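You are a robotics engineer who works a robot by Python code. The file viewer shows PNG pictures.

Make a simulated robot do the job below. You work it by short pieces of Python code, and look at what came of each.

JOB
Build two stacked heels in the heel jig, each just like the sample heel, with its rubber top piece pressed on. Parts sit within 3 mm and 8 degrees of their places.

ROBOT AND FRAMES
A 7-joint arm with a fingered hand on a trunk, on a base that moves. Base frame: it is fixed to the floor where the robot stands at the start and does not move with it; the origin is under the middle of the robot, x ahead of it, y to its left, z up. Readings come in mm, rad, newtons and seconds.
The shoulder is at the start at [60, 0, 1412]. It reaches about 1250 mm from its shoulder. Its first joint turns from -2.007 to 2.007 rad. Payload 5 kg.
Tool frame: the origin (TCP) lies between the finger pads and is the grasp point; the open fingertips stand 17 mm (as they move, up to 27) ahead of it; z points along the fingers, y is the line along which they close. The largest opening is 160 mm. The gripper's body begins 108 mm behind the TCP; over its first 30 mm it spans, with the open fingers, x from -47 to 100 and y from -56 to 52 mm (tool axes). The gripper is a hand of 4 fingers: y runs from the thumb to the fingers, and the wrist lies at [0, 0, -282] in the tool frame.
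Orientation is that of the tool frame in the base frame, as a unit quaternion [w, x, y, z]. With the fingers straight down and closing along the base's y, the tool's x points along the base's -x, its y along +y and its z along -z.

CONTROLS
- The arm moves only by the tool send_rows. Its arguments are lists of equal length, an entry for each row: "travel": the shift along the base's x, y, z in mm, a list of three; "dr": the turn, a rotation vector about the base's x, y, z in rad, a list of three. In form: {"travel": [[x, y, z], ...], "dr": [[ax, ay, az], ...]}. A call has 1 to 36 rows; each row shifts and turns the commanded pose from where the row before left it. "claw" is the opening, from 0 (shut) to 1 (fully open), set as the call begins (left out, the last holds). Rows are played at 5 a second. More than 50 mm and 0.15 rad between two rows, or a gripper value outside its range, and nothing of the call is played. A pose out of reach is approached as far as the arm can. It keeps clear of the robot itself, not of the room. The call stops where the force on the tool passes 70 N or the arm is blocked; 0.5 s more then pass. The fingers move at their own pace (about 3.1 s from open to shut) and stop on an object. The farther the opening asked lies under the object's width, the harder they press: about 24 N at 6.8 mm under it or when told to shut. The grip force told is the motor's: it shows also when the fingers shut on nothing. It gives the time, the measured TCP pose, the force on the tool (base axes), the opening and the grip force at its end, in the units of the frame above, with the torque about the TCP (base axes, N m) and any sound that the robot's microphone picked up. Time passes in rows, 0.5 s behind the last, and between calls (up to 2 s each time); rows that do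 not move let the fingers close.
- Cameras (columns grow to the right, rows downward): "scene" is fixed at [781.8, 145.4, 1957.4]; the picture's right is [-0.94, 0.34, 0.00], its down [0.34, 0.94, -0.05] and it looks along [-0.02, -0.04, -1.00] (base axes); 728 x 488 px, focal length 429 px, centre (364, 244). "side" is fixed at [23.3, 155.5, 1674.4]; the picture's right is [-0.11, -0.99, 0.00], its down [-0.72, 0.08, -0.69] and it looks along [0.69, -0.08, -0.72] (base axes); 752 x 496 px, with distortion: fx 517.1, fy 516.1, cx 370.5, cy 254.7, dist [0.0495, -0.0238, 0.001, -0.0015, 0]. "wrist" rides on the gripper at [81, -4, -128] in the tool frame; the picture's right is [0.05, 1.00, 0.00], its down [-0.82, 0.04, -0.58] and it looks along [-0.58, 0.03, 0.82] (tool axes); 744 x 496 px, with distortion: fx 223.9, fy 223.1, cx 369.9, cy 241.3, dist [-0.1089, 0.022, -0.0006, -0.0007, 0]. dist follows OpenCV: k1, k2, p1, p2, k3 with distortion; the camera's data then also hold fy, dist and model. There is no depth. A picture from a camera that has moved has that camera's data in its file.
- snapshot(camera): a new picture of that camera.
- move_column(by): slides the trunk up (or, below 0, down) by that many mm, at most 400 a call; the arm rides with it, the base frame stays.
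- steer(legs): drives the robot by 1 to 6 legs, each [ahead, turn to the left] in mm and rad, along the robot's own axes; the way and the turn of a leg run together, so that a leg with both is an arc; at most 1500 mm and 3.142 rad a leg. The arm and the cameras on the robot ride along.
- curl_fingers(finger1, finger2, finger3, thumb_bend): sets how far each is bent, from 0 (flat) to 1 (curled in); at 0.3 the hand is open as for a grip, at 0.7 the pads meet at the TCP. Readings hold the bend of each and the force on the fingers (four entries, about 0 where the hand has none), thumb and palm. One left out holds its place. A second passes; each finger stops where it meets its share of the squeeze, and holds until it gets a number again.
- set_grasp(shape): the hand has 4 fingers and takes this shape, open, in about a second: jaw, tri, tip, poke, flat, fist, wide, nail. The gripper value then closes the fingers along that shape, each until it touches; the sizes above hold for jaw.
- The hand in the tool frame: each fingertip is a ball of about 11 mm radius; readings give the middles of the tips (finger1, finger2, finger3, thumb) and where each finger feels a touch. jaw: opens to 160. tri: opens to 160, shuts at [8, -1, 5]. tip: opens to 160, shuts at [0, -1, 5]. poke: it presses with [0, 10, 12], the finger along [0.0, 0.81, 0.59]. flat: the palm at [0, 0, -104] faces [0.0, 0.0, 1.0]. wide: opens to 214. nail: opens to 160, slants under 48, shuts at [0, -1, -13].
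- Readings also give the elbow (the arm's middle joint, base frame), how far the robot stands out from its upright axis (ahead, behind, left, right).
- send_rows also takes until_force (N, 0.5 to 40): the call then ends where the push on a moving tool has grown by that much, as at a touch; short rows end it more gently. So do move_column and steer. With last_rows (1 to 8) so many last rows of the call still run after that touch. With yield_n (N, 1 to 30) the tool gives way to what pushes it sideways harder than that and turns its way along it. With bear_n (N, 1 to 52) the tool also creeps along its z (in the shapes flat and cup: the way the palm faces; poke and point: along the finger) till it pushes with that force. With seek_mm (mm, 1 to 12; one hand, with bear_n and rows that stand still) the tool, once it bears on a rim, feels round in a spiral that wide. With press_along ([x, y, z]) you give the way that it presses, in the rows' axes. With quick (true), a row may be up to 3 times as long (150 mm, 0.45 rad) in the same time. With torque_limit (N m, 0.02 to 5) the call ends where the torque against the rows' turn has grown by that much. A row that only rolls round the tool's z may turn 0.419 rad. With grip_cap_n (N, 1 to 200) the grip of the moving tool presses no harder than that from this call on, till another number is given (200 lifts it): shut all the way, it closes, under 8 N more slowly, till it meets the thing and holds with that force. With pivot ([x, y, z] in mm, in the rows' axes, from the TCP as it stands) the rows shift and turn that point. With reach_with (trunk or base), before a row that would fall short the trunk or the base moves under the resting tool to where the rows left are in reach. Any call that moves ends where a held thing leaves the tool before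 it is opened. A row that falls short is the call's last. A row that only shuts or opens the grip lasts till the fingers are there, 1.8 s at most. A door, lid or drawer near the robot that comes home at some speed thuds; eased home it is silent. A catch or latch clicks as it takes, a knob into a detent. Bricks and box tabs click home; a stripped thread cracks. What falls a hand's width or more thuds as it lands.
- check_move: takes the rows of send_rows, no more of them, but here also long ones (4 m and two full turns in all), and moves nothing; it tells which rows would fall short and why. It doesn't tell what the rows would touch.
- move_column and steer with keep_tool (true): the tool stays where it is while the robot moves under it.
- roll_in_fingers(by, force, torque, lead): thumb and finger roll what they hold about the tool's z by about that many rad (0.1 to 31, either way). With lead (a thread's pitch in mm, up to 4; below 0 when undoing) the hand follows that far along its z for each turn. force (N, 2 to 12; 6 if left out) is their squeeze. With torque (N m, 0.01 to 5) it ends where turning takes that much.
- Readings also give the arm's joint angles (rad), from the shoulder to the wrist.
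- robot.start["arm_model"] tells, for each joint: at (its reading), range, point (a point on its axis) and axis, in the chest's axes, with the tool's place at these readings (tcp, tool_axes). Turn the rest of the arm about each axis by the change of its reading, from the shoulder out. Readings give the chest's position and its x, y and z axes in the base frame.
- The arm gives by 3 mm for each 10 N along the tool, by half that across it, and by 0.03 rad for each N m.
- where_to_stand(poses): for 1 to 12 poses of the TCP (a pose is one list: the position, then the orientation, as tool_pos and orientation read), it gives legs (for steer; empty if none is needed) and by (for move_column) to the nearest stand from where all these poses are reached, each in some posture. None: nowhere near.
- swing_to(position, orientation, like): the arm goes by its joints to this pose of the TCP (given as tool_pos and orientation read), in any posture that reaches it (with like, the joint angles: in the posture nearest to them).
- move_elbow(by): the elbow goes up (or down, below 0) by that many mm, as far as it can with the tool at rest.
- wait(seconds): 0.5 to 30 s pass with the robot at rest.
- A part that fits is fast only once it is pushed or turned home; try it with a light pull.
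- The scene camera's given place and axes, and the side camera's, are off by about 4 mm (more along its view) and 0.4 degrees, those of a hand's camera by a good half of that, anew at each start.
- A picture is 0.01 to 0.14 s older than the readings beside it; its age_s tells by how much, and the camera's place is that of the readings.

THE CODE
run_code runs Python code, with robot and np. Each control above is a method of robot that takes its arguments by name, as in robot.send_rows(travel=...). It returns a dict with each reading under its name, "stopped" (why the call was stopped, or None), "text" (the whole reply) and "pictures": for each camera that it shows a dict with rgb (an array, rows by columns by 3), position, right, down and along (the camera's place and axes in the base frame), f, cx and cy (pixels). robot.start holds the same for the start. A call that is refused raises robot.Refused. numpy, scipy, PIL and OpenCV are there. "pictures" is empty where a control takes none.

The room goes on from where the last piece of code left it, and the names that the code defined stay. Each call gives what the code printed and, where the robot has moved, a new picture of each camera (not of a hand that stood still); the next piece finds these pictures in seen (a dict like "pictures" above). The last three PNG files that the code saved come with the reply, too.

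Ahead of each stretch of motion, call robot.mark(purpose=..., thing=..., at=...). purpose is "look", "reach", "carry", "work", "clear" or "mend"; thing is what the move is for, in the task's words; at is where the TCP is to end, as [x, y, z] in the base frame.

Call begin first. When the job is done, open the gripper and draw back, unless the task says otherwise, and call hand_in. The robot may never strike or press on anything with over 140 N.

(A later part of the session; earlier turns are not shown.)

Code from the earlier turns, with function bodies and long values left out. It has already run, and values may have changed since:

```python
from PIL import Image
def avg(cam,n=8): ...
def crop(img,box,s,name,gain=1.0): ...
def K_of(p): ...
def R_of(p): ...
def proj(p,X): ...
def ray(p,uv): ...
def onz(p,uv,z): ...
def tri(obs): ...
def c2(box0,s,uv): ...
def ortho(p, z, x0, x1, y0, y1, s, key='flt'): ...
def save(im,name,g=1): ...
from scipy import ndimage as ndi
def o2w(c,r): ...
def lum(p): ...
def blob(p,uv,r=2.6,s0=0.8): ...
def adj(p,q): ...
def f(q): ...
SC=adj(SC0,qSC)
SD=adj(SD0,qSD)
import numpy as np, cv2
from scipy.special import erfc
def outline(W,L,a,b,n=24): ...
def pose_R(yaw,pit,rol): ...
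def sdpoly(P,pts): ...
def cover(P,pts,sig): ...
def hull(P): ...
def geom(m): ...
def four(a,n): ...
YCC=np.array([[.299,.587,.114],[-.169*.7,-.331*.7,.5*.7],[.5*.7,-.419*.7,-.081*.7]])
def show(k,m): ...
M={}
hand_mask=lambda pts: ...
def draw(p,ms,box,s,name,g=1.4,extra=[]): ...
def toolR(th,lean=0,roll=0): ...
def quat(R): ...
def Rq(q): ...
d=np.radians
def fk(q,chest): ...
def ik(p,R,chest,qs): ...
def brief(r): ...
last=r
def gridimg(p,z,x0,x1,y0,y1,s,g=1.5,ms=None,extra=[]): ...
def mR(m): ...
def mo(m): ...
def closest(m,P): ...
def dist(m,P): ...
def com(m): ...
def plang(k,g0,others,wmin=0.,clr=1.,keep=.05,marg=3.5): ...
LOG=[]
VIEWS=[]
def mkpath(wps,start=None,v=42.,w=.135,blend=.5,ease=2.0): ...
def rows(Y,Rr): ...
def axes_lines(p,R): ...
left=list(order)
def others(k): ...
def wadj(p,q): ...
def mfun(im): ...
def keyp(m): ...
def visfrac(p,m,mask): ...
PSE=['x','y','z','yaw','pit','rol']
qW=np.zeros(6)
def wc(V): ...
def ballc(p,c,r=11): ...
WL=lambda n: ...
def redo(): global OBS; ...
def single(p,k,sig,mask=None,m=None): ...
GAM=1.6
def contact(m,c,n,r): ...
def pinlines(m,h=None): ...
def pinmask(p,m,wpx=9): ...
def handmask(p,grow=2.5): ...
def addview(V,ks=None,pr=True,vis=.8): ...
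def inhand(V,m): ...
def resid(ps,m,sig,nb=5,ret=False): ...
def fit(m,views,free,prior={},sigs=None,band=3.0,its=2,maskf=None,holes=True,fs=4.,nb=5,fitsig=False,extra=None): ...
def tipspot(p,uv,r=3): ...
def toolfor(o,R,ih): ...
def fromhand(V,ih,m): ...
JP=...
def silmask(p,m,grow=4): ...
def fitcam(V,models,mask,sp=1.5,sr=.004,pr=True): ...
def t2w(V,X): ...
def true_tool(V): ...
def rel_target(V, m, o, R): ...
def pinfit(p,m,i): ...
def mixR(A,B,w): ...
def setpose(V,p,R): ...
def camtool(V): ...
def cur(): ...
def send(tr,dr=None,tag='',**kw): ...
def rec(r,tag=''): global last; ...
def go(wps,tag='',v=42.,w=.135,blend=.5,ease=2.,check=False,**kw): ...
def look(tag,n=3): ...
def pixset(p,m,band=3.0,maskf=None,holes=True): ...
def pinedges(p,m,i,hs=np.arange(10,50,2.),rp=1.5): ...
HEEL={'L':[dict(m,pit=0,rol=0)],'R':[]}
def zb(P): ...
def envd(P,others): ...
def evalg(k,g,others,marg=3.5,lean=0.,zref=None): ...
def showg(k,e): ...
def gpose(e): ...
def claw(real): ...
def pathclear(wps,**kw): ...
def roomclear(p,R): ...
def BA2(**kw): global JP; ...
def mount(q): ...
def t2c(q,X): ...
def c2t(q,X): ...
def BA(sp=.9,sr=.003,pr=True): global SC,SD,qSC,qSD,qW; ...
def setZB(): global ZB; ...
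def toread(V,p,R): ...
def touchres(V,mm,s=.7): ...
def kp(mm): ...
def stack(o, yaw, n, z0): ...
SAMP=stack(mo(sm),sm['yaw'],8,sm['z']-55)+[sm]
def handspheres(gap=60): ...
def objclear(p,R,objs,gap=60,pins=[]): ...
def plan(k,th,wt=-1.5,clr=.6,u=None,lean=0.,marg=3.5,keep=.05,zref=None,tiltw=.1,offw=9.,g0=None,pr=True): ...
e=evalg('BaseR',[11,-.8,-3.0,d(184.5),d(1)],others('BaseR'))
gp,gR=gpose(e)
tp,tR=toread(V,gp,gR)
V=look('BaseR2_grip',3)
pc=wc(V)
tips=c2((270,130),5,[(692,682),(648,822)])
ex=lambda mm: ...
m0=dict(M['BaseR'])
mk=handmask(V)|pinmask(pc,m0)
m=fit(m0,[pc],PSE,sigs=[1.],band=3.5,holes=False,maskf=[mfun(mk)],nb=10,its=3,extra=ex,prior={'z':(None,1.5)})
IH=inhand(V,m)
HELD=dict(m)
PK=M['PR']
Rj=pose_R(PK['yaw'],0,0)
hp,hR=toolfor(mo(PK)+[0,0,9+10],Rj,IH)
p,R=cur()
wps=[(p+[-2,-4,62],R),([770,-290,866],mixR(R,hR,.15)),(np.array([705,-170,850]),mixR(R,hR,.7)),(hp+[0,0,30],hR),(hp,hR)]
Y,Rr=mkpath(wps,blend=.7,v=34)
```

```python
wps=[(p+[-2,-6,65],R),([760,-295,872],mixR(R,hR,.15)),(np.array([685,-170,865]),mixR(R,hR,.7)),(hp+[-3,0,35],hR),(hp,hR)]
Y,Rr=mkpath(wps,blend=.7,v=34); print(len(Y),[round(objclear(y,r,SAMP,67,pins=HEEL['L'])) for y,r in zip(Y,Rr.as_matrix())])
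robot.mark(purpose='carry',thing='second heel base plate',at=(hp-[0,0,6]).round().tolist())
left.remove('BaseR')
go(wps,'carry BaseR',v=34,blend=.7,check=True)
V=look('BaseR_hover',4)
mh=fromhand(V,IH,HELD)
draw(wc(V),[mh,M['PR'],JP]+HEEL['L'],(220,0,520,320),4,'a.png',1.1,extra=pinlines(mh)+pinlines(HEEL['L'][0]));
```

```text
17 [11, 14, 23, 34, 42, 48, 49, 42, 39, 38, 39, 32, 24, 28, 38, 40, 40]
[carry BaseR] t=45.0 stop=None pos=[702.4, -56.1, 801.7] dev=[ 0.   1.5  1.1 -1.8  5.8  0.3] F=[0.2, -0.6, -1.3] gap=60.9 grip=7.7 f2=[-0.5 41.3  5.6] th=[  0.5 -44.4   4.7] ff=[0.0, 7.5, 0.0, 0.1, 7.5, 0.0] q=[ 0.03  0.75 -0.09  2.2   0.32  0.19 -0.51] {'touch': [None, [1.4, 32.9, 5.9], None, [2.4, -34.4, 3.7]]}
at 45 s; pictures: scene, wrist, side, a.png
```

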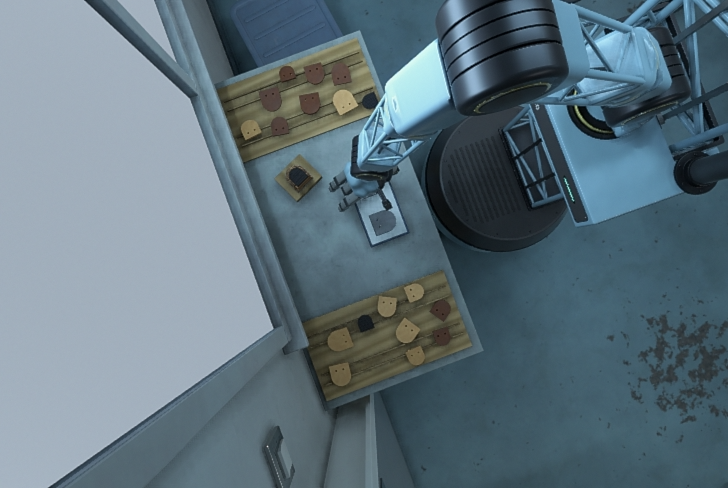

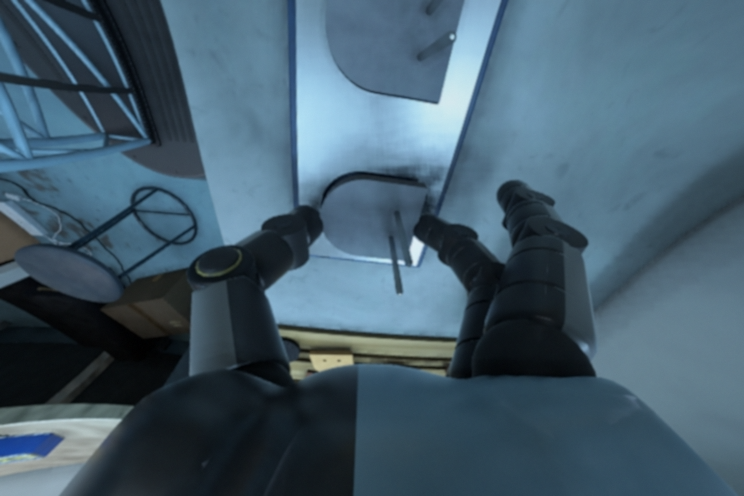

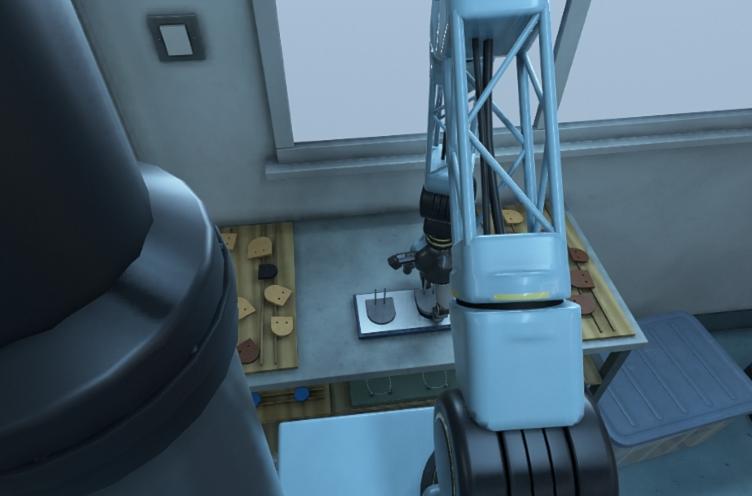

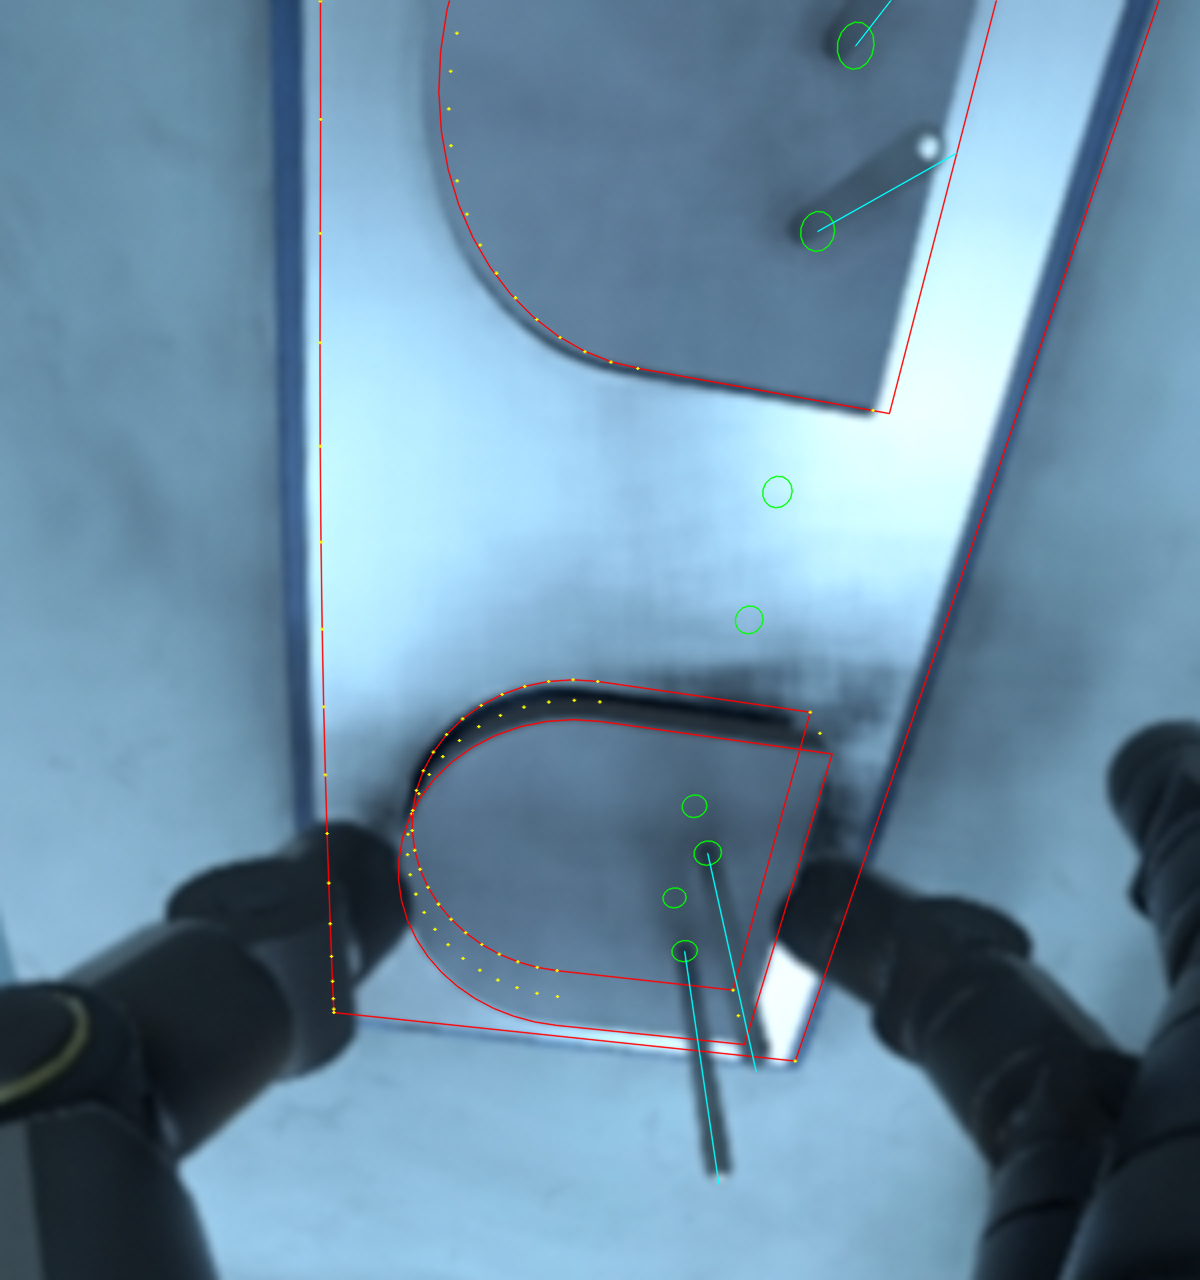

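```python
def proj0(p,X):
    c=(np.atleast_2d(X)-np.array(p['position']))@np.array([p['right'],p['down'],p['along']]).T
    return c[:,:2]/np.maximum(c[:,2:],5)*p['f']
_UG={}
def ugrid(p):
    key=p['rgb'].shape
    if key not in _UG:
        K,dd=K_of(p); yy,xx=np.mgrid[:key[0],:key[1]]
        n=cv2.undistortPointsIter(np.c_[xx.ravel(),yy.ravel()].astype(float).reshape(-1,1,2),K,dd,None,None,(3,60,1e-8)).reshape(key[0],key[1],2)*p['f']
        _UG[key]=n
    return _UG[key]
def pixset(p,m,band=3.0,maskf=None,holes=True):
    top,bot,hs,R,o=geom(m); T=proj0(p,top); Hh=hull(np.r_[T,proj0(p,bot)]); G=ugrid(p)
    lo=Hh.min(0)-band-1; hi=Hh.max(0)+band+1
    sel=(G[...,0]>lo[0])&(G[...,0]<hi[0])&(G[...,1]>lo[1])&(G[...,1]<hi[1]); sel[:3]=0; sel[-3:]=0; sel[:,:3]=0; sel[:,-3:]=0
    yy,xx=np.nonzero(sel); pts=G[yy,xx]
    if len(pts)==0: return dict(pts=[])
    ds=sdpoly(Hh,pts)[0].max(1); dt=sdpoly(T,pts)[0].max(1)
    k=(ds<band)&(dt>-band-(1 if m['t']>1 else 0))
    if holes:
        for h in hs:
            uv=proj0(p,h)[0]; rp=np.linalg.norm(proj0(p,h+R[:,1]*2.5)[0]-uv); k|=np.linalg.norm(pts-uv,axis=1)<rp+band
    if maskf is not None: k&=maskf(np.c_[xx,yy])
    if k.sum()==0: return dict(pts=[])
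    pts=pts[k]; src=p['flt'] if 'flt' in p else p['rgb'].astype(np.float32); val=src[yy[k],xx[k]]
    c=pts.mean(0)*.0+proj0(p,top.mean(0))[0]; dd=pts-c; ang=np.arctan2(dd[:,1],dd[:,0])
    return dict(p=p,pts=pts,val=val,ang=ang,holes=holes,px=np.c_[xx[k],yy[k]])
def resid(ps,m,sig,nb=5,ret=False):
    p=ps['p'];pts=ps['pts']
    if 'Y' not in ps:
        v=np.clip(ps['val'],1,255); ref=100.; g=ps.get('gam',GAM)
        ps['Y']=(ref*(v/ref)**g/g)@YCC.T; ps['w']=(np.clip(v@YCC[0],35,255)/ref)**(1-g)
        sat=(v>247).sum(1); ps['w']=ps['w']*np.array([1,.6,.3,.05])[sat]
        ps['Fb']=four(ps['ang'],nb); ps['Ft']=four(ps['ang'],nb if m['t']<1 else max(1,nb//2)); ps['F1']=four(ps['ang'],1); ps['Fs']=four(ps['ang'],2 if nb>5 else 1)
    top,bot,hs,R,o=geom(m); T=proj0(p,top)
    ct,dt=cover(T,pts,sig)
    if m['t']<1: cs,ds=ct,dt
    else: cs,ds=cover(hull(np.r_[T,proj0(p,bot)]),pts,sig); cs=np.maximum(cs,ct)
    sd=cs-ct
    cols=[(1-cs)[:,None]*ps['Fb'],((1-cs)*np.clip(ds,0,None)/3)[:,None]*ps['F1'],(ct+.4*sd)[:,None]*ps['Ft'],sd[:,None]*ps['Fs'],(ct*np.clip(-dt,0,None)/10)[:,None]*ps['F1']]
    reg=[1e-3]+[3e-2]*(2*nb)+[1e-2]*3+[1e-3]+[.1 if m['t']>1 else .02]*(ps['Ft'].shape[1]-1)+[.3]+[.5]*(ps['Fs'].shape[1]-1)+[1.]*3
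    if ps['holes']:
        th=np.linspace(0,2*np.pi,13)[:-1]; rh=m.get('rh',2.2)/np.cos(np.pi/12)**.6
        for h in hs:
            Pp=proj0(p,h+rh*(np.outer(np.cos(th),R[:,0])+np.outer(np.sin(th),R[:,1]))); uv=Pp.mean(0)
            rp=np.linalg.norm(Pp-uv,axis=1).mean(); e=pts-uv
            if rp<2*sig:
                C=np.cov(Pp.T,bias=True)/2+np.eye(2)*sig**2
                cols.append(np.exp(-.5*np.sum(e@np.linalg.inv(C)*e,1))[:,None])
            else: cols.append(0.5*erfc((sdpoly(Pp,pts)[0].max(1)+sig*sig/(2*rp))/(1.41421*sig))[:,None])
            reg.append(1e-3)
            cols.append(np.exp(-.5*np.sum(e*e,1)/(3*rp+2)**2)[:,None]); reg.append(.3)
    w=ps['w'][:,None]; A=np.concatenate(cols,1)*w; Y=ps['Y']*w; reg=np.array(reg)
    co=np.linalg.solve(A.T@A+np.diag(reg**2),A.T@Y)
    return np.r_[(A@co-Y).ravel(),(reg[:,None]*co).ravel()]
def draw(p,ms,box,s,name,g=1.4,extra=[]):
    src=p['flt'] if 'flt' in p else p['rgb'].astype(np.float32)
    im=cv2.resize(np.clip(src[box[1]:box[3],box[0]:box[2]]*g,0,255).astype(np.uint8),None,fx=s,fy=s,interpolation=cv2.INTER_CUBIC)
    def tr(X):
        X=np.atleast_2d(X); X=X[np.linalg.norm(proj0(p,X),axis=1)<1.9*p['f']]
        return (((proj(p,X)-box[:2]+.5)*s-.5)*16).astype(np.int32) if len(X) else np.zeros((0,2),np.int32)
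    dense=lambda X:np.concatenate([np.linspace(a,b,max(2,int(np.linalg.norm(a-b)/5))) for a,b in zip(X,np.roll(X,-1,0))])
    for m in ms:
        top,bot,hs,R,o=geom(m); q=tr(dense(top))
        if len(q)<3: continue
        cv2.polylines(im,[q],False,(255,0,0),1,cv2.LINE_AA,4)
        if m['t']>1:
            for a in tr(bot): cv2.circle(im,tuple(int(v) for v in a),16,(255,255,0),-1,cv2.LINE_AA,4)
            for h in hs:
                th=np.linspace(0,6.283,16); q=tr(h+2.6*(np.outer(np.cos(th),R[:,0])+np.outer(np.sin(th),R[:,1])))
                if len(q)>2: cv2.polylines(im,[q],True,(0,255,0),1,cv2.LINE_AA,4)
    for e in extra:
        q=tr(e)
        if len(q)>1: cv2.polylines(im,[q],False,(0,255,255),1,cv2.LINE_AA,4)
    if name: Image.fromarray(im).save(name)
    return im
def handmask(p,grow=2.5):
    im=np.zeros((496,744),np.uint8); tips=p.get('tips',np.array([[30,124,-14],[0,90.5,6],[-30,124,-14],[0,-92.8,4]]))
    pc=wadj(p,qW); px=lambda X:proj(pc,p['tp']+p['tR']@np.array(X,float))[0]
    def cap(a,ra,b,rb):
        for s in np.linspace(0,1,40): cv2.circle(im,tuple(np.round(np.array(a)*(1-s)+np.array(b)*s).astype(int).tolist()),int(round(ra*(1-s)+rb*s+grow)),1,-1)
    t=px(tips[3])+[2,1]; f=px(tips[1])+[1,2]
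    cap(t,16,t+[-22,16],22); cap(t+[-22,16],22,(max(212,t[0]-85),266),33); cap((max(212,t[0]-85),266),33,(240,375),55)
    cap(f,14,f+[28,15],20); cap(f+[28,15],20,(min(490,f[0]+68),280),28); cap((min(490,f[0]+68),280),28,(480,375),30)
    cap((572,218),25,(540,350),68); cap((586,245),30,(586,245),30)
    if p.get('touch'): cap((514,198),19,(545,250),38); cap((545,212),25,(545,250),38)
    im[362:]=1
    if 'extra_mask' in p: im|=p['extra_mask']
    return im
def silmask(p,m,grow=4):
    im=np.zeros((496,744),np.uint8); t,b=geom(m)[:2]; X=np.r_[t,b]; X=X[np.linalg.norm(proj0(p,X),axis=1)<1.9*p['f']]
    if len(X)<3: return im
    cv2.fillConvexPoly(im,hull(proj(p,X)).round().astype(np.int32),1)
    return cv2.dilate(im,cv2.getStructuringElement(cv2.MORPH_ELLIPSE,(2*grow+1,2*grow+1))) if grow else im
def pinmask(p,m,wpx=9):
    im=np.zeros((496,744),np.uint8)
    for L in pinlines(m):
        for X in np.linspace(L[0],L[1],40):
            if np.linalg.norm(proj0(p,X))<1.9*p['f']:
                r=1.8*p['f']/((X-p['position'])@p['along'])+wpx/2-2.5
                cv2.circle(im,tuple(proj(p,X)[0].round().astype(int).tolist()),int(round(r)),1,-1)
    return im
# refit the jig's plate and pockets on the early pictures with the bend allowed for
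Vj=[v for v in VIEWS if v['tag']=='overjig'][0]; mj=[None,None,mfun(handmask(Vj))]
JP=fit(JP,[SC,SD,wc(Vj)],['x','y','z','yaw','W','L'],sigs=[.4,.5,1.],holes=False,maskf=mj,its=2,band=2.5,nb=8); show('plate',JP)
for k in('PL','PR'):
    M[k]=fit(dict(M[k],z=JP['z'],pit=0,rol=0),[SC,SD,wc(Vj)],['x','y','yaw','W','L'],sigs=[.4,.5,1.],holes=False,maskf=mj,its=2,nb=8); show(k,M[k]); print((mo(M[k])-mo(JP))@mR(JP))
mk=handmask(V,4)|silmask(wc(V),mh,4)|pinmask(wc(V),mh,13)|pinmask(wc(V),HEEL['L'][0],15)
fitcam(V,[JP,M['PR']],mk); pc=wc(V)
mh=fromhand(V,IH,HELD); show('held',mh)
bl=fit(HEEL['L'][0],[pc],['x','y','yaw'],sigs=[1.],holes=False,maskf=[mfun(pinmask(pc,HEEL['L'][0],15))],nb=8); show('left base',bl); show('was',HEEL['L'][0])
draw(pc,[mh,M['PR'],JP,bl],(220,0,520,320),4,'a.png',1.1,extra=pinlines(mh)+pinlines(bl));
```

```text
plate x=721.2 y=-2.0 z=778.6 W=206.6 L=103.3 a=33.0 t=0.0 yaw=-179.1 pit=0.0 rol=0.0 e=1.00 rms=4.2 [0.4 0.5 1. ]
PL x=717.9 y=52.5 z=778.6 W=61.5 L=68.4 a=16.6 t=0.0 yaw=-179.1 pit=0.0 rol=0.0 e=1.00 rms=2.2 [0.4 0.5 1. ]
[  2.51 -54.54   0.  ]
PR x=719.6 y=-56.7 z=778.6 W=61.6 L=68.4 a=16.6 t=0.0 yaw=-179.1 pit=0.0 rol=0.0 e=1.00 rms=2.3 [0.4 0.5 1. ]
[ 2.44 54.72  0.  ]
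dq [17.36 -2.35  0.73 -0.14 88.13 -1.06] rms 3.9 [2562, 706]
held x=725.0 y=-58.2 z=797.5 W=60.1 L=66.7 a=15.8 t=9.0 yaw=-179.3 pit=-5.2 rol=-0.0 e=1.00 rms=1.8 [1.]
left base x=718.2 y=49.0 z=783.8 W=60.1 L=66.7 a=15.8 t=9.0 yaw=-179.3 pit=0.0 rol=0.0 e=1.00 rms=5.0 [1.]
was x=717.0 y=51.7 z=783.8 W=60.1 L=66.7 a=15.8 t=9.0 yaw=-179.0 pit=0.0 rol=0.0 e=1.00 rms=3.3 [1.]
at 45 s; pictures: a.png
```

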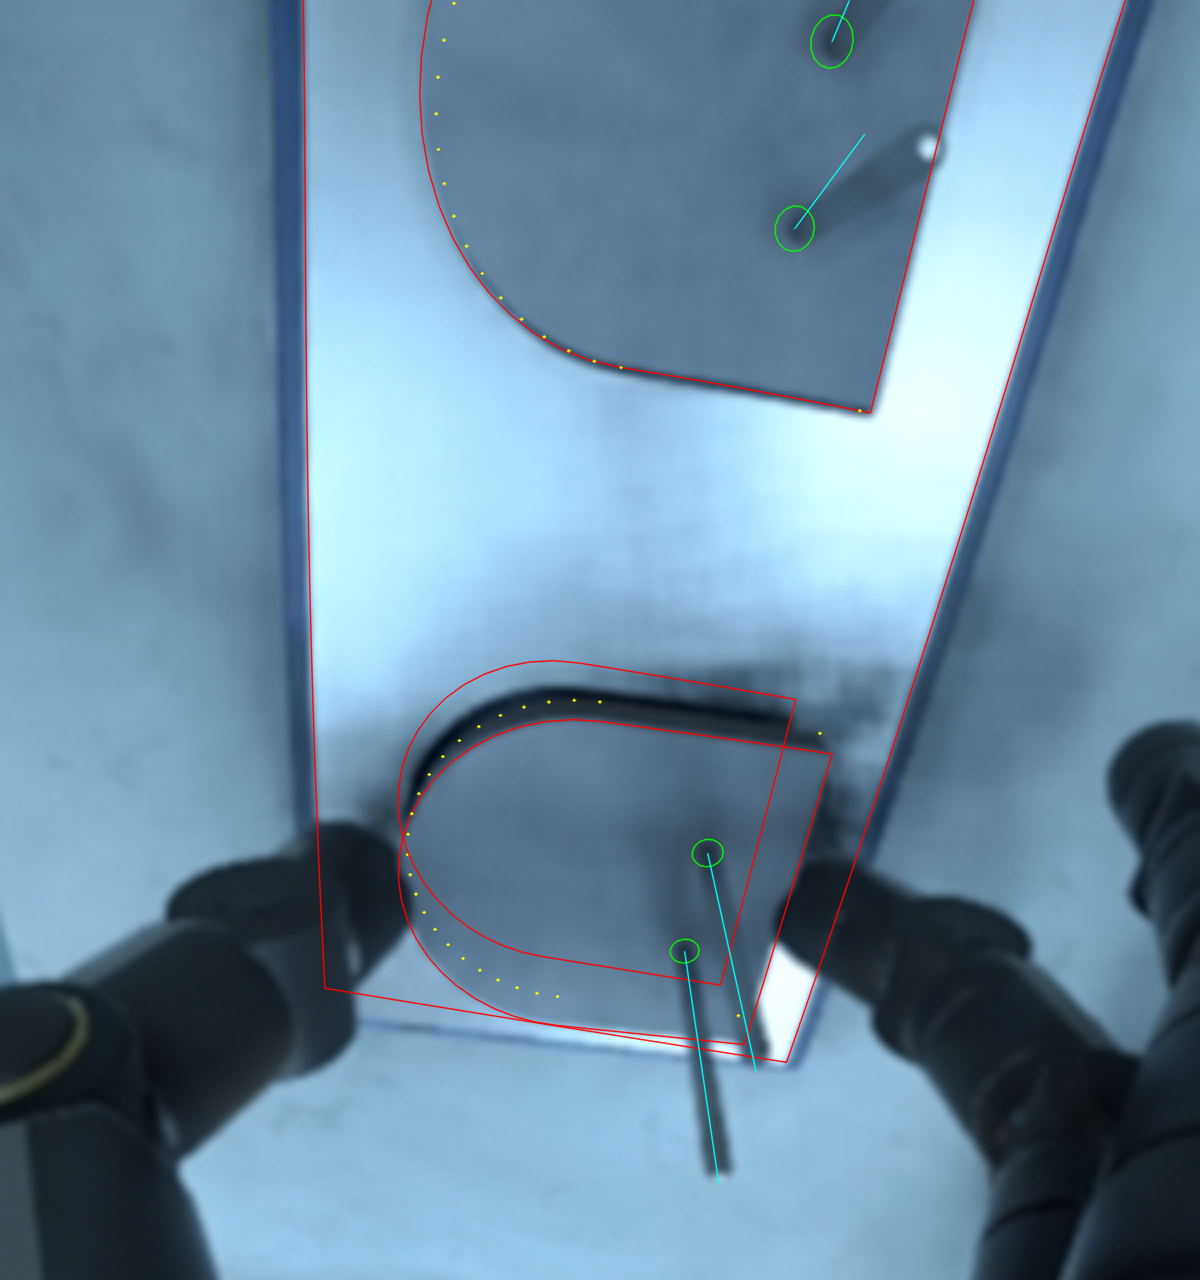

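```python
def contour_local(m,step=2.0):
    O=outline(m['W'],m['L'],m['a'],m.get('b',m['W']/2),60); P=[];N=[]
    O=np.r_[O,O[:1]]; seg=np.diff(O,axis=0); l=np.linalg.norm(seg,axis=1); cs=np.r_[0,np.cumsum(l)]
    s=np.arange(step/2,cs[-1],step); i=np.searchsorted(cs,s)-1
    P=O[i]+seg[i]*((s-cs[i])/l[i])[:,None]; T=seg[i]/l[i,None]
    cor=[O[0],O[-2]]+([O[1],O[-3]] if 'b' in m else [])
    k=np.min([np.linalg.norm(P-c,axis=1) for c in cor],0)>3
    return np.c_[P[k],np.zeros(k.sum())],np.c_[T[k],np.zeros(k.sum())]
def linimg(p):
    if 'lin' not in p: p['lin']=ndi.spline_filter((np.clip(lum(p),1,255)/100)**GAM,3); p['sat']=ndi.maximum_filter((p['flt']>248).sum(2)>=2,3)
    return p['lin']
def edges(p,m,mask,pol,rng=4.,step=2.,minc=.12,drop=0.):
    # pol +1: brighter inside; -1: darker inside; 0: either
    l,t=contour_local(m,step); l[:,2]-=drop; R=mR(m); X=mo(m)+l@R.T; k=np.linalg.norm(proj0(p,X),axis=1)<1.6*p['f']; l,t,X=l[k],t[k],X[k]
    if len(X)==0: return None
    uv=proj(p,X); tt=proj(p,X+t@R.T*.3)-uv; tt/=np.linalg.norm(tt,axis=1,keepdims=True); n=np.c_[tt[:,1],-tt[:,0]]
    out=proj(p,X+np.c_[t[:,1],-t[:,0],t[:,2]]@R.T*.3)-uv; n*=np.sign(np.sum(n*out,1))[:,None]
    s=np.arange(-rng-2,rng+2.01,.25); Pn=uv[:,None]+n[:,None]*s[None,:,None]
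    ok=(Pn[...,0].min(1)>3)&(Pn[...,0].max(1)<740)&(Pn[...,1].min(1)>3)&(Pn[...,1].max(1)<492)
    l,uv,n,tt,Pn=l[ok],uv[ok],n[ok],tt[ok],Pn[ok]
    if len(l)==0: return None
    pi=Pn.round().astype(int); ok=mask[pi[...,1],pi[...,0]][:,6:-6].max(1)==0; l,uv,n,tt,Pn,pi=l[ok],uv[ok],n[ok],tt[ok],Pn[ok],pi[ok]
    if len(l)==0: return None
    G=linimg(p); pr=np.mean([ndi.map_coordinates(G,[(Pn+tt[:,None]*o)[...,1],(Pn+tt[:,None]*o)[...,0]],order=3,prefilter=False) for o in(-1,0,1)],0)
    g=-ndi.gaussian_filter1d(pr,1.6,axis=1,order=1)*4; g=g*pol if pol else np.abs(g)
    j=(g*np.exp(-.5*(s/(rng*1.2))**2))[:,8:-8].argmax(1)+8; r=np.arange(len(j))
    for it in range(3): j=np.clip(j+np.where(g[r,j+1]>g[r,j],1,np.where(g[r,j-1]>g[r,j],-1,0)),6,len(s)-7)
    a,b,c=g[r,j-1],g[r,j],g[r,j+1]; den=a-2*b+c; off=s[j]+.25*np.where(den<0,(a-c)/(2*np.minimum(den,-1e-9)),0)
    con=b*2.6/np.maximum(pr[r,j],.05); ok=(con>minc)&(b>=a)&(b>=c)&(np.abs(off)<rng+.4)
    sat=p['sat'][pi[...,1],pi[...,0]][:,8:-8].any(1)
    sig=np.sqrt(.2**2+(.06/np.maximum(con,.02))**2+(sat*.5)**2)
    return dict(l=l[ok],uv=(uv+n*off[:,None])[ok],n=n[ok],sig=sig[ok],off=off[ok],con=con[ok])
def eres(p,m,E,grow=0.): return (np.sum((E['uv']-proj(p,mo(m)+E['l']@mR(m).T))*E['n'],1)-grow)/E['sig']
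def irls(fd,fp,x0,S_,its=6,c=1.5,corr=2.5):
    x=np.array(x0,float)
    for it in range(its):
        r=fd(x); w=1/np.sqrt(1+(r/c)**2)/corr; F=lambda y:np.r_[fd(y)*w,fp(y)]; f0=F(x)
        J=np.stack([(F(x+e*S_*.01)-f0)/.01 for e in np.eye(len(x))],1); Hs=J.T@J
        x=x-np.linalg.solve(Hs,J.T@f0)*S_
    return x,np.sqrt(np.diag(np.linalg.inv(Hs)))*S_,fd(x)
def fitcam(V,items,pts=[],sp=1.5,sr=.003,pr=True,rngs=(5.,2.,1.5)):
    # items: (model, mask, polarity); pts: (X, uv, sigma)
    p0=wadj(V,qW); linimg(V); p0['lin'],p0['sat']=V['lin'],V['sat']; x=np.r_[V.get('dq',np.zeros(6)),np.zeros(len(items))]
    for rng in rngs:
        pc=adj(p0,x[:6]); Es=[edges(pc,m,mk,pol,rng) for m,mk,pol in items]
        def fd(x):
            p=adj(p0,x[:6]); return np.concatenate([eres(p,it[0],E,g) for it,E,g in zip(items,Es,x[6:]) if E]+[np.tile((proj(p,X)[0]-uv)/s,6) for X,uv,s in pts])
        x,sd,r=irls(fd,lambda x:x/np.r_[[sp]*3,[sr]*3,[.25]*len(items)],x,np.r_[1,1,1,.005,.005,.005,[1]*len(items)])
    V['dq']=x[:6]; V['E']=Es; sc=np.r_[1,1,1,1e3,1e3,1e3,[1]*len(items)]
    if pr: print('dq',x*sc,'+-',(sd*sc)[:6],'rms %.2f'%np.std(r),[len(E['l']) if E else 0 for E in Es])
    return Es
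V['dq']=np.zeros(6); pc=wc(V); mh=fromhand(V,IH,HELD); BL=HEEL['L'][0]
BL.update(x=M['PL']['x']-.7,y=M['PL']['y']-.6,z=JP['z']+4.7)
mk=handmask(V,3)|silmask(pc,mh,2)|pinmask(pc,mh,11)|pinmask(pc,BL,15)
Es=fitcam(V,[(JP,mk,1),(M['PR'],mk,-1)]); pc=wc(V); mh=fromhand(V,IH,HELD); show('held',mh)
def drawE(im,Es,box,s):
    for E in Es:
        if E:
            for a in E['uv']: cv2.circle(im,tuple((((a-box[:2]+.5)*s-.5)*16).astype(int).tolist()),24,(0,255,0),-1,cv2.LINE_AA,4)
    return im
box=(220,0,520,320); Image.fromarray(drawE(draw(pc,[mh,M['PR'],JP,BL],box,4,None,1.1,extra=pinlines(mh)+pinlines(BL)),Es,box,4)).save('a.png')
```

```text
dq [ 2.24  0.94  0.46  1.03 -0.62 -0.52  0.07 -0.16] +- [0.47 0.45 0.41 1.75 2.75 0.81] rms 0.53 [144, 15]
held x=721.7 y=-54.7 z=799.3 W=60.1 L=66.7 a=15.8 t=9.0 yaw=-179.2 pit=-0.1 rol=-0.0 e=1.00 rms=1.8 [1.]
at 45 s; pictures: a.png
```

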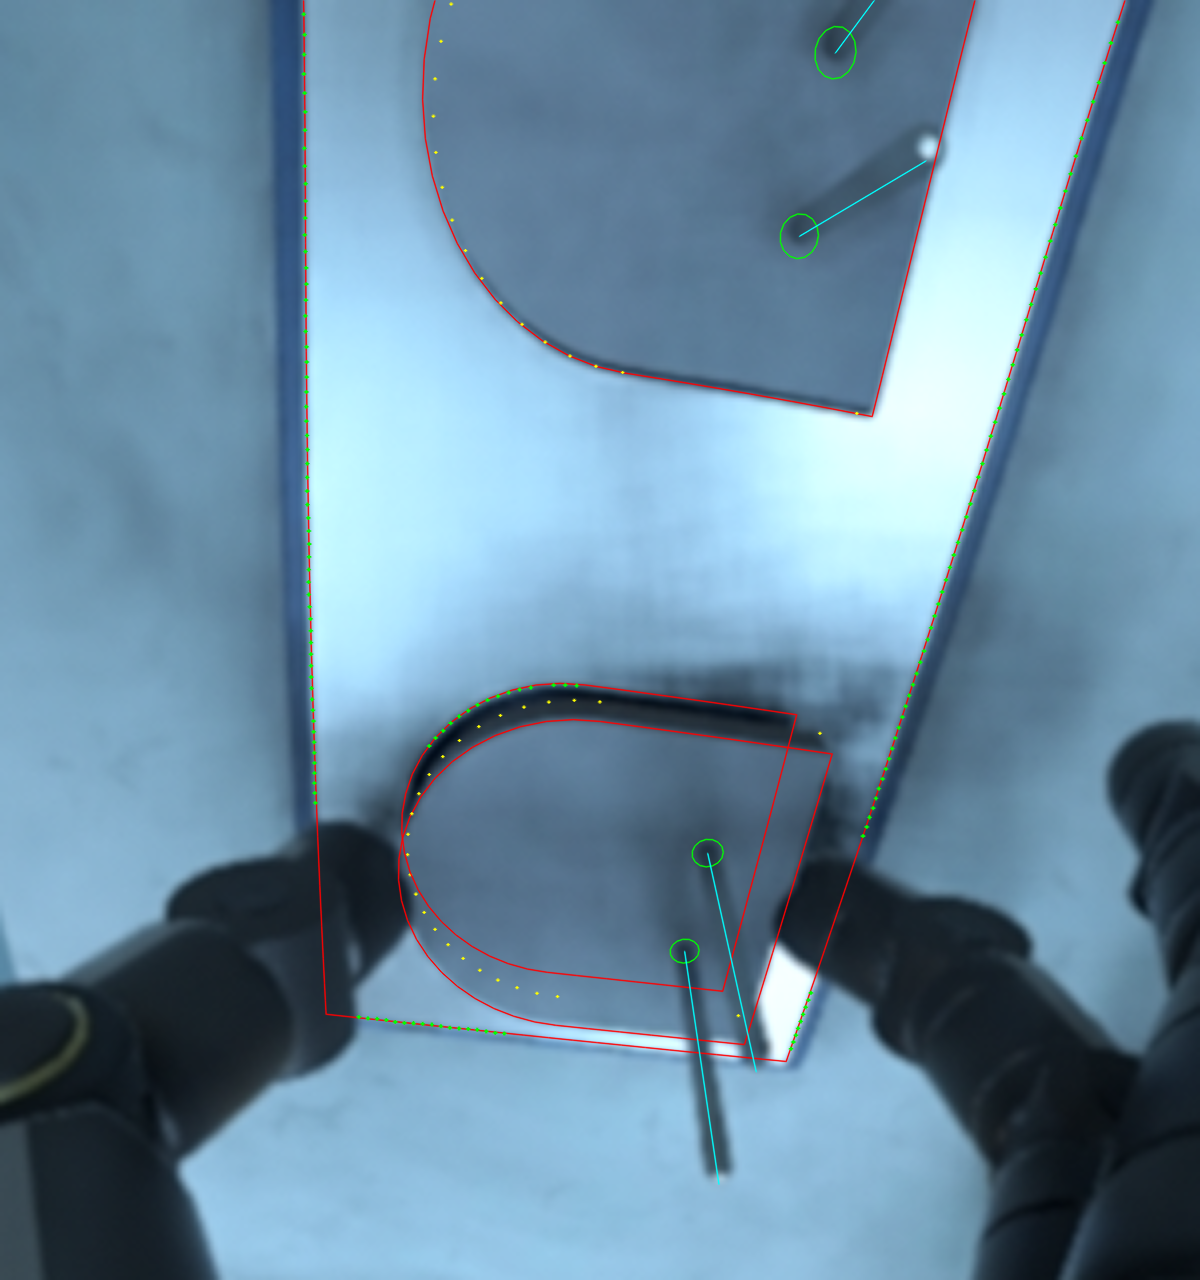

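```python
BL['x']-=.2; BL['y']+=.8
PK=M['PR']; Rj=pose_R(PK['yaw'],0,0); ot=mo(PK)+[0,0,16.3]
tp,tR=rel_target(V,mh,ot,Rj); print(tp-cur()[0])
go([(tp,tR)],'align',v=3,w=.03,ease=1)
V=look('BaseR_h2',4); V['dq']=VIEWS[-2]['dq'].copy(); pc=wc(V); mh=fromhand(V,IH,HELD)
mk=handmask(V,3)|silmask(pc,mh,2)|pinmask(pc,mh,11)|pinmask(pc,BL,15)
Es=fitcam(V,[(JP,mk,1),(M['PR'],mk,-1)]); pc=wc(V); mh=fromhand(V,IH,HELD); show('held',mh); print(ot)
box=(220,0,520,320); Image.fromarray(drawE(draw(pc,[mh,M['PR'],JP,BL],box,4,None,1.1,extra=pinlines(mh)+pinlines(BL)),Es,box,4)).save('a.png')
```

```text
[-2.11 -2.04 -4.35]
[align] t=46.0 stop=None pos=[700.4, -59.4, 796.8] dev=[-0.1 -0.5 -0.2  0.7  3.8 -1.7] F=[-0.3, -0.3, 0.0] gap=60.9 grip=8.4 f2=[-0.5 41.3  5.6] th=[  0.5 -44.4   4.7] ff=[0.1, 7.6, 0.1, 0.0, 8.0, 0.0] q=[ 0.04  0.76 -0.08  2.2   0.32  0.18 -0.51] {'touch': [None, [0.8, 32.7, 6.3], None, [2.2, -35.1, 4.9]]}
dq [ 1.95  0.92  0.66  1.33 -0.21  0.13  0.06 -0.13] +- [0.44 0.43 0.4  1.72 2.64 0.93] rms 0.65 [152, 17]
held x=719.2 y=-56.6 z=794.7 W=60.1 L=66.7 a=15.8 t=9.0 yaw=-179.1 pit=-0.1 rol=-0.0 e=1.00 rms=1.8 [1.]
[719.57 -56.71 794.94]
at 46 s; pictures: scene, wrist, side, a.png
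```

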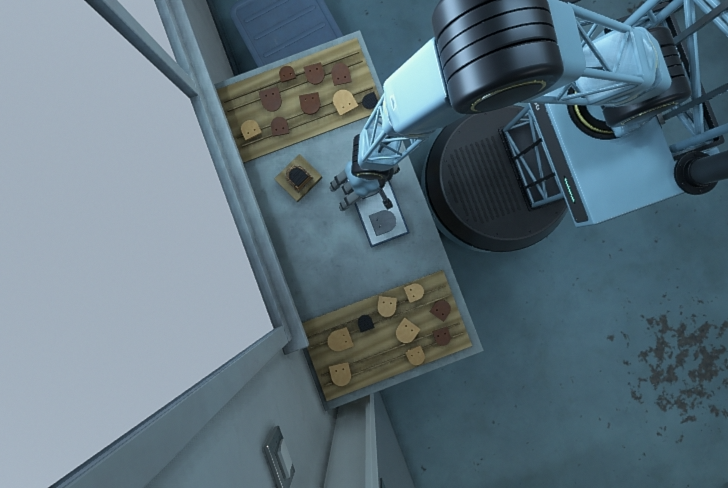

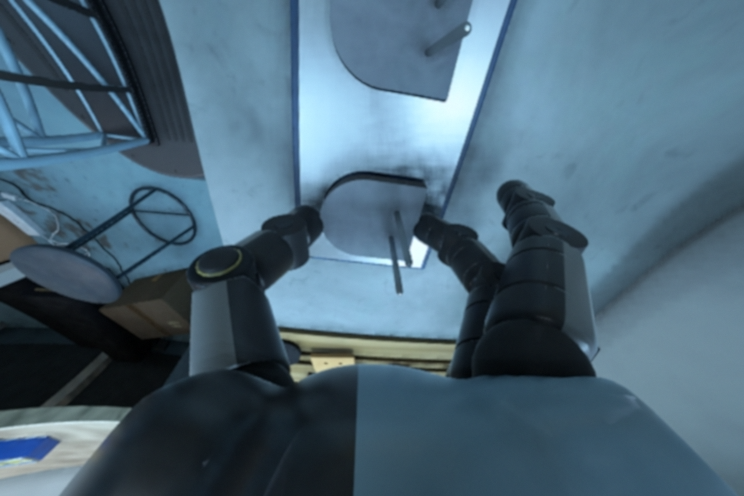

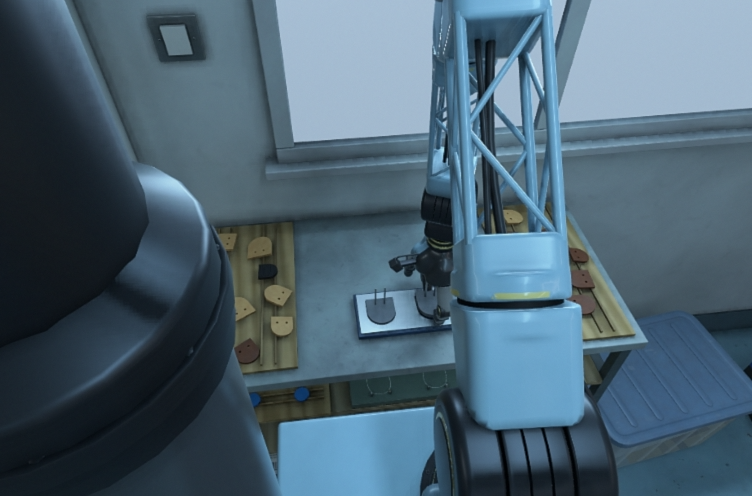

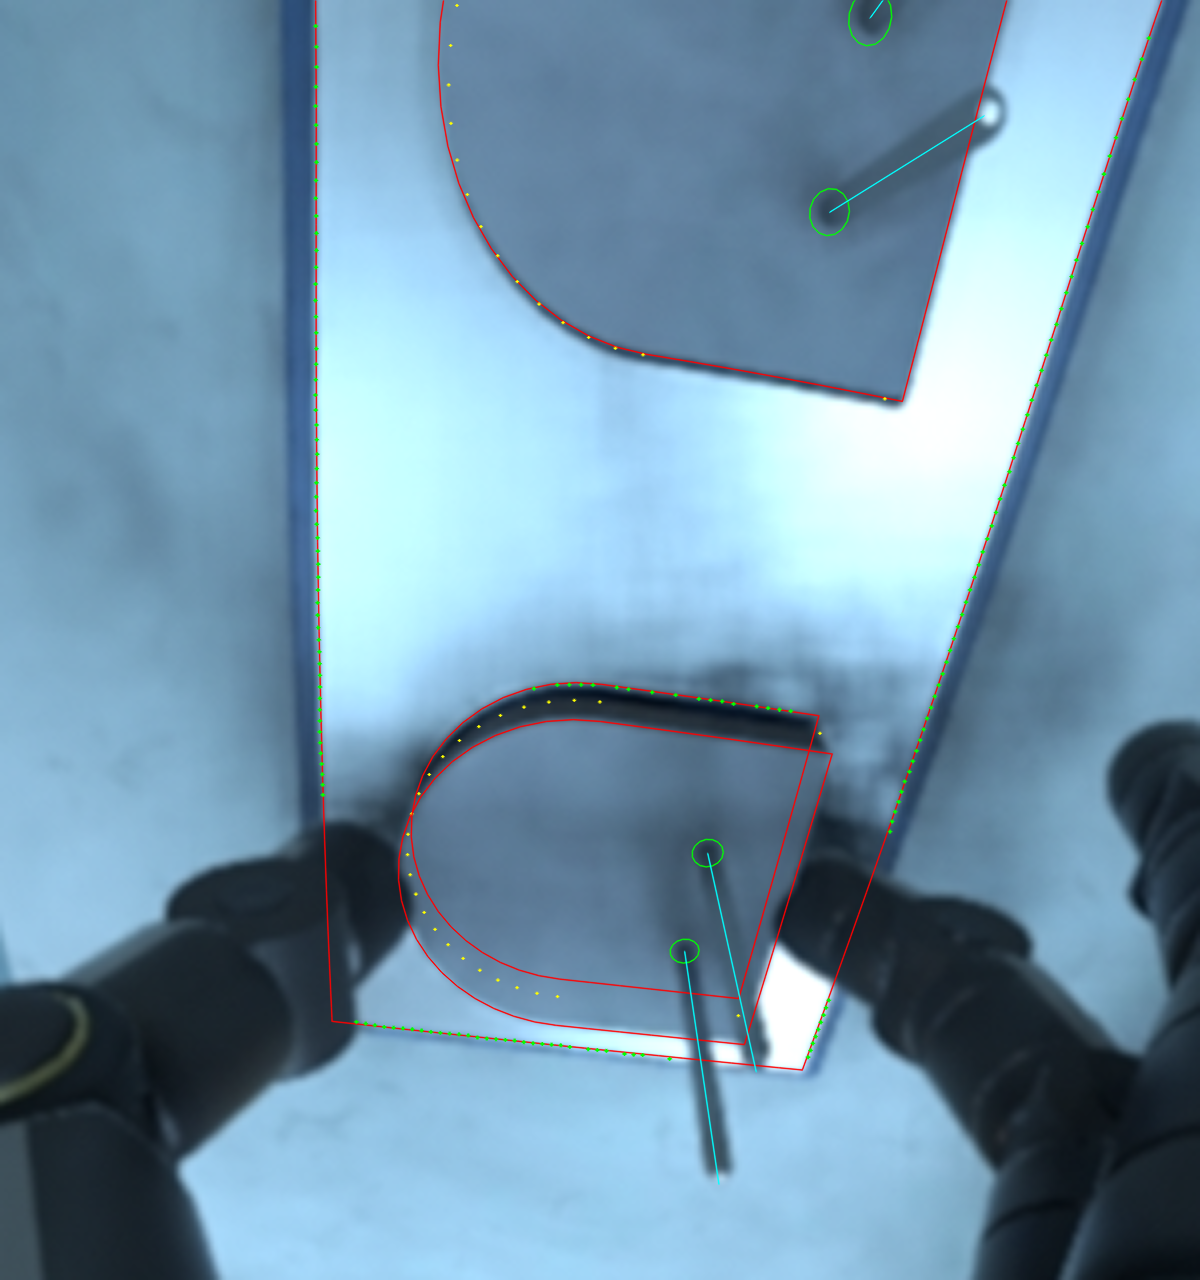

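```python
send([[.3,-.3,-.7],[0,0,-.7],[0,0,-.7],[0,0,-.7],[0,0,-.7]],tag='lower',until_force=1.2)
robot.mark(purpose='clear',thing='second heel base plate',at=(cur()[0]+[0,0,70]).round().tolist())
send([[0,0,0]],tag='open',claw=claw(78))
V=look('BaseR_rel',4); V['dq']=VIEWS[-2]['dq'].copy(); pc=wc(V)
BR=dict(HELD,x=PK['x'],y=PK['y'],z=JP['z']+4.7,yaw=PK['yaw'],pit=0,rol=0)
mk=handmask(V,3)|silmask(pc,BR,2)|pinmask(pc,BR,11)|pinmask(pc,BL,15)
Es=fitcam(V,[(JP,mk,1)]); pc=wc(V); print('tool z',true_tool(V)[0])
box=(280,140,470,310); draw(pc,[JP,BR],box,7,'a.png',1.2,extra=pinlines(BR));
```

```text
[lower] t=47.2 stop=stopped in row 4: the force on the tool changed by as much a pos=[700.4, -59.4, 796.8] dev=[-0.  -0.6  0.2  0.3  2.  -0.5] F=[0.8, -0.3, 0.1] gap=60.9 grip=8.2 f2=[-0.5 41.3  5.6] th=[  0.5 -44.4   4.7] ff=[0.0, 7.9, 0.0, 0.0, 8.5, 0.0] q=[ 0.04  0.76 -0.08  2.2   0.32  0.18 -0.51] {'touch': [None, [0.8, 33.3, 6.2], None, [1.6, -35.0, 6.4]]}
[open] t=48.8 stop=None pos=[700.5, -59.3, 796.7] dev=[ 0.1 -0.3  0.1  0.3 -1.4 -0.4] F=[1.4, -0.1, -0.8] gap=77.1 grip=0.1 f2=[ 0.3 50.5  6.6] th=[ -0.1 -50.    4.9] ff=[0.0, 0.4, 0.0, 0.0, 0.0, 0.0] q=[ 0.05  0.76 -0.08  2.2   0.32  0.18 -0.51] {'mean force': [-0.04, -0.07, 0.86], 'touch': [None, [1.8, 51.3, 18.7], None, None]}
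dq [ 2.14  0.38  0.89  2.91 -0.42  1.06  0.08] +- [0.44 0.55 0.4  2.02 2.63 0.92] rms 0.53 [169]
tool z [702.71 -58.08 797.03]
at 49 s; pictures: scene, wrist, side, a.png
```

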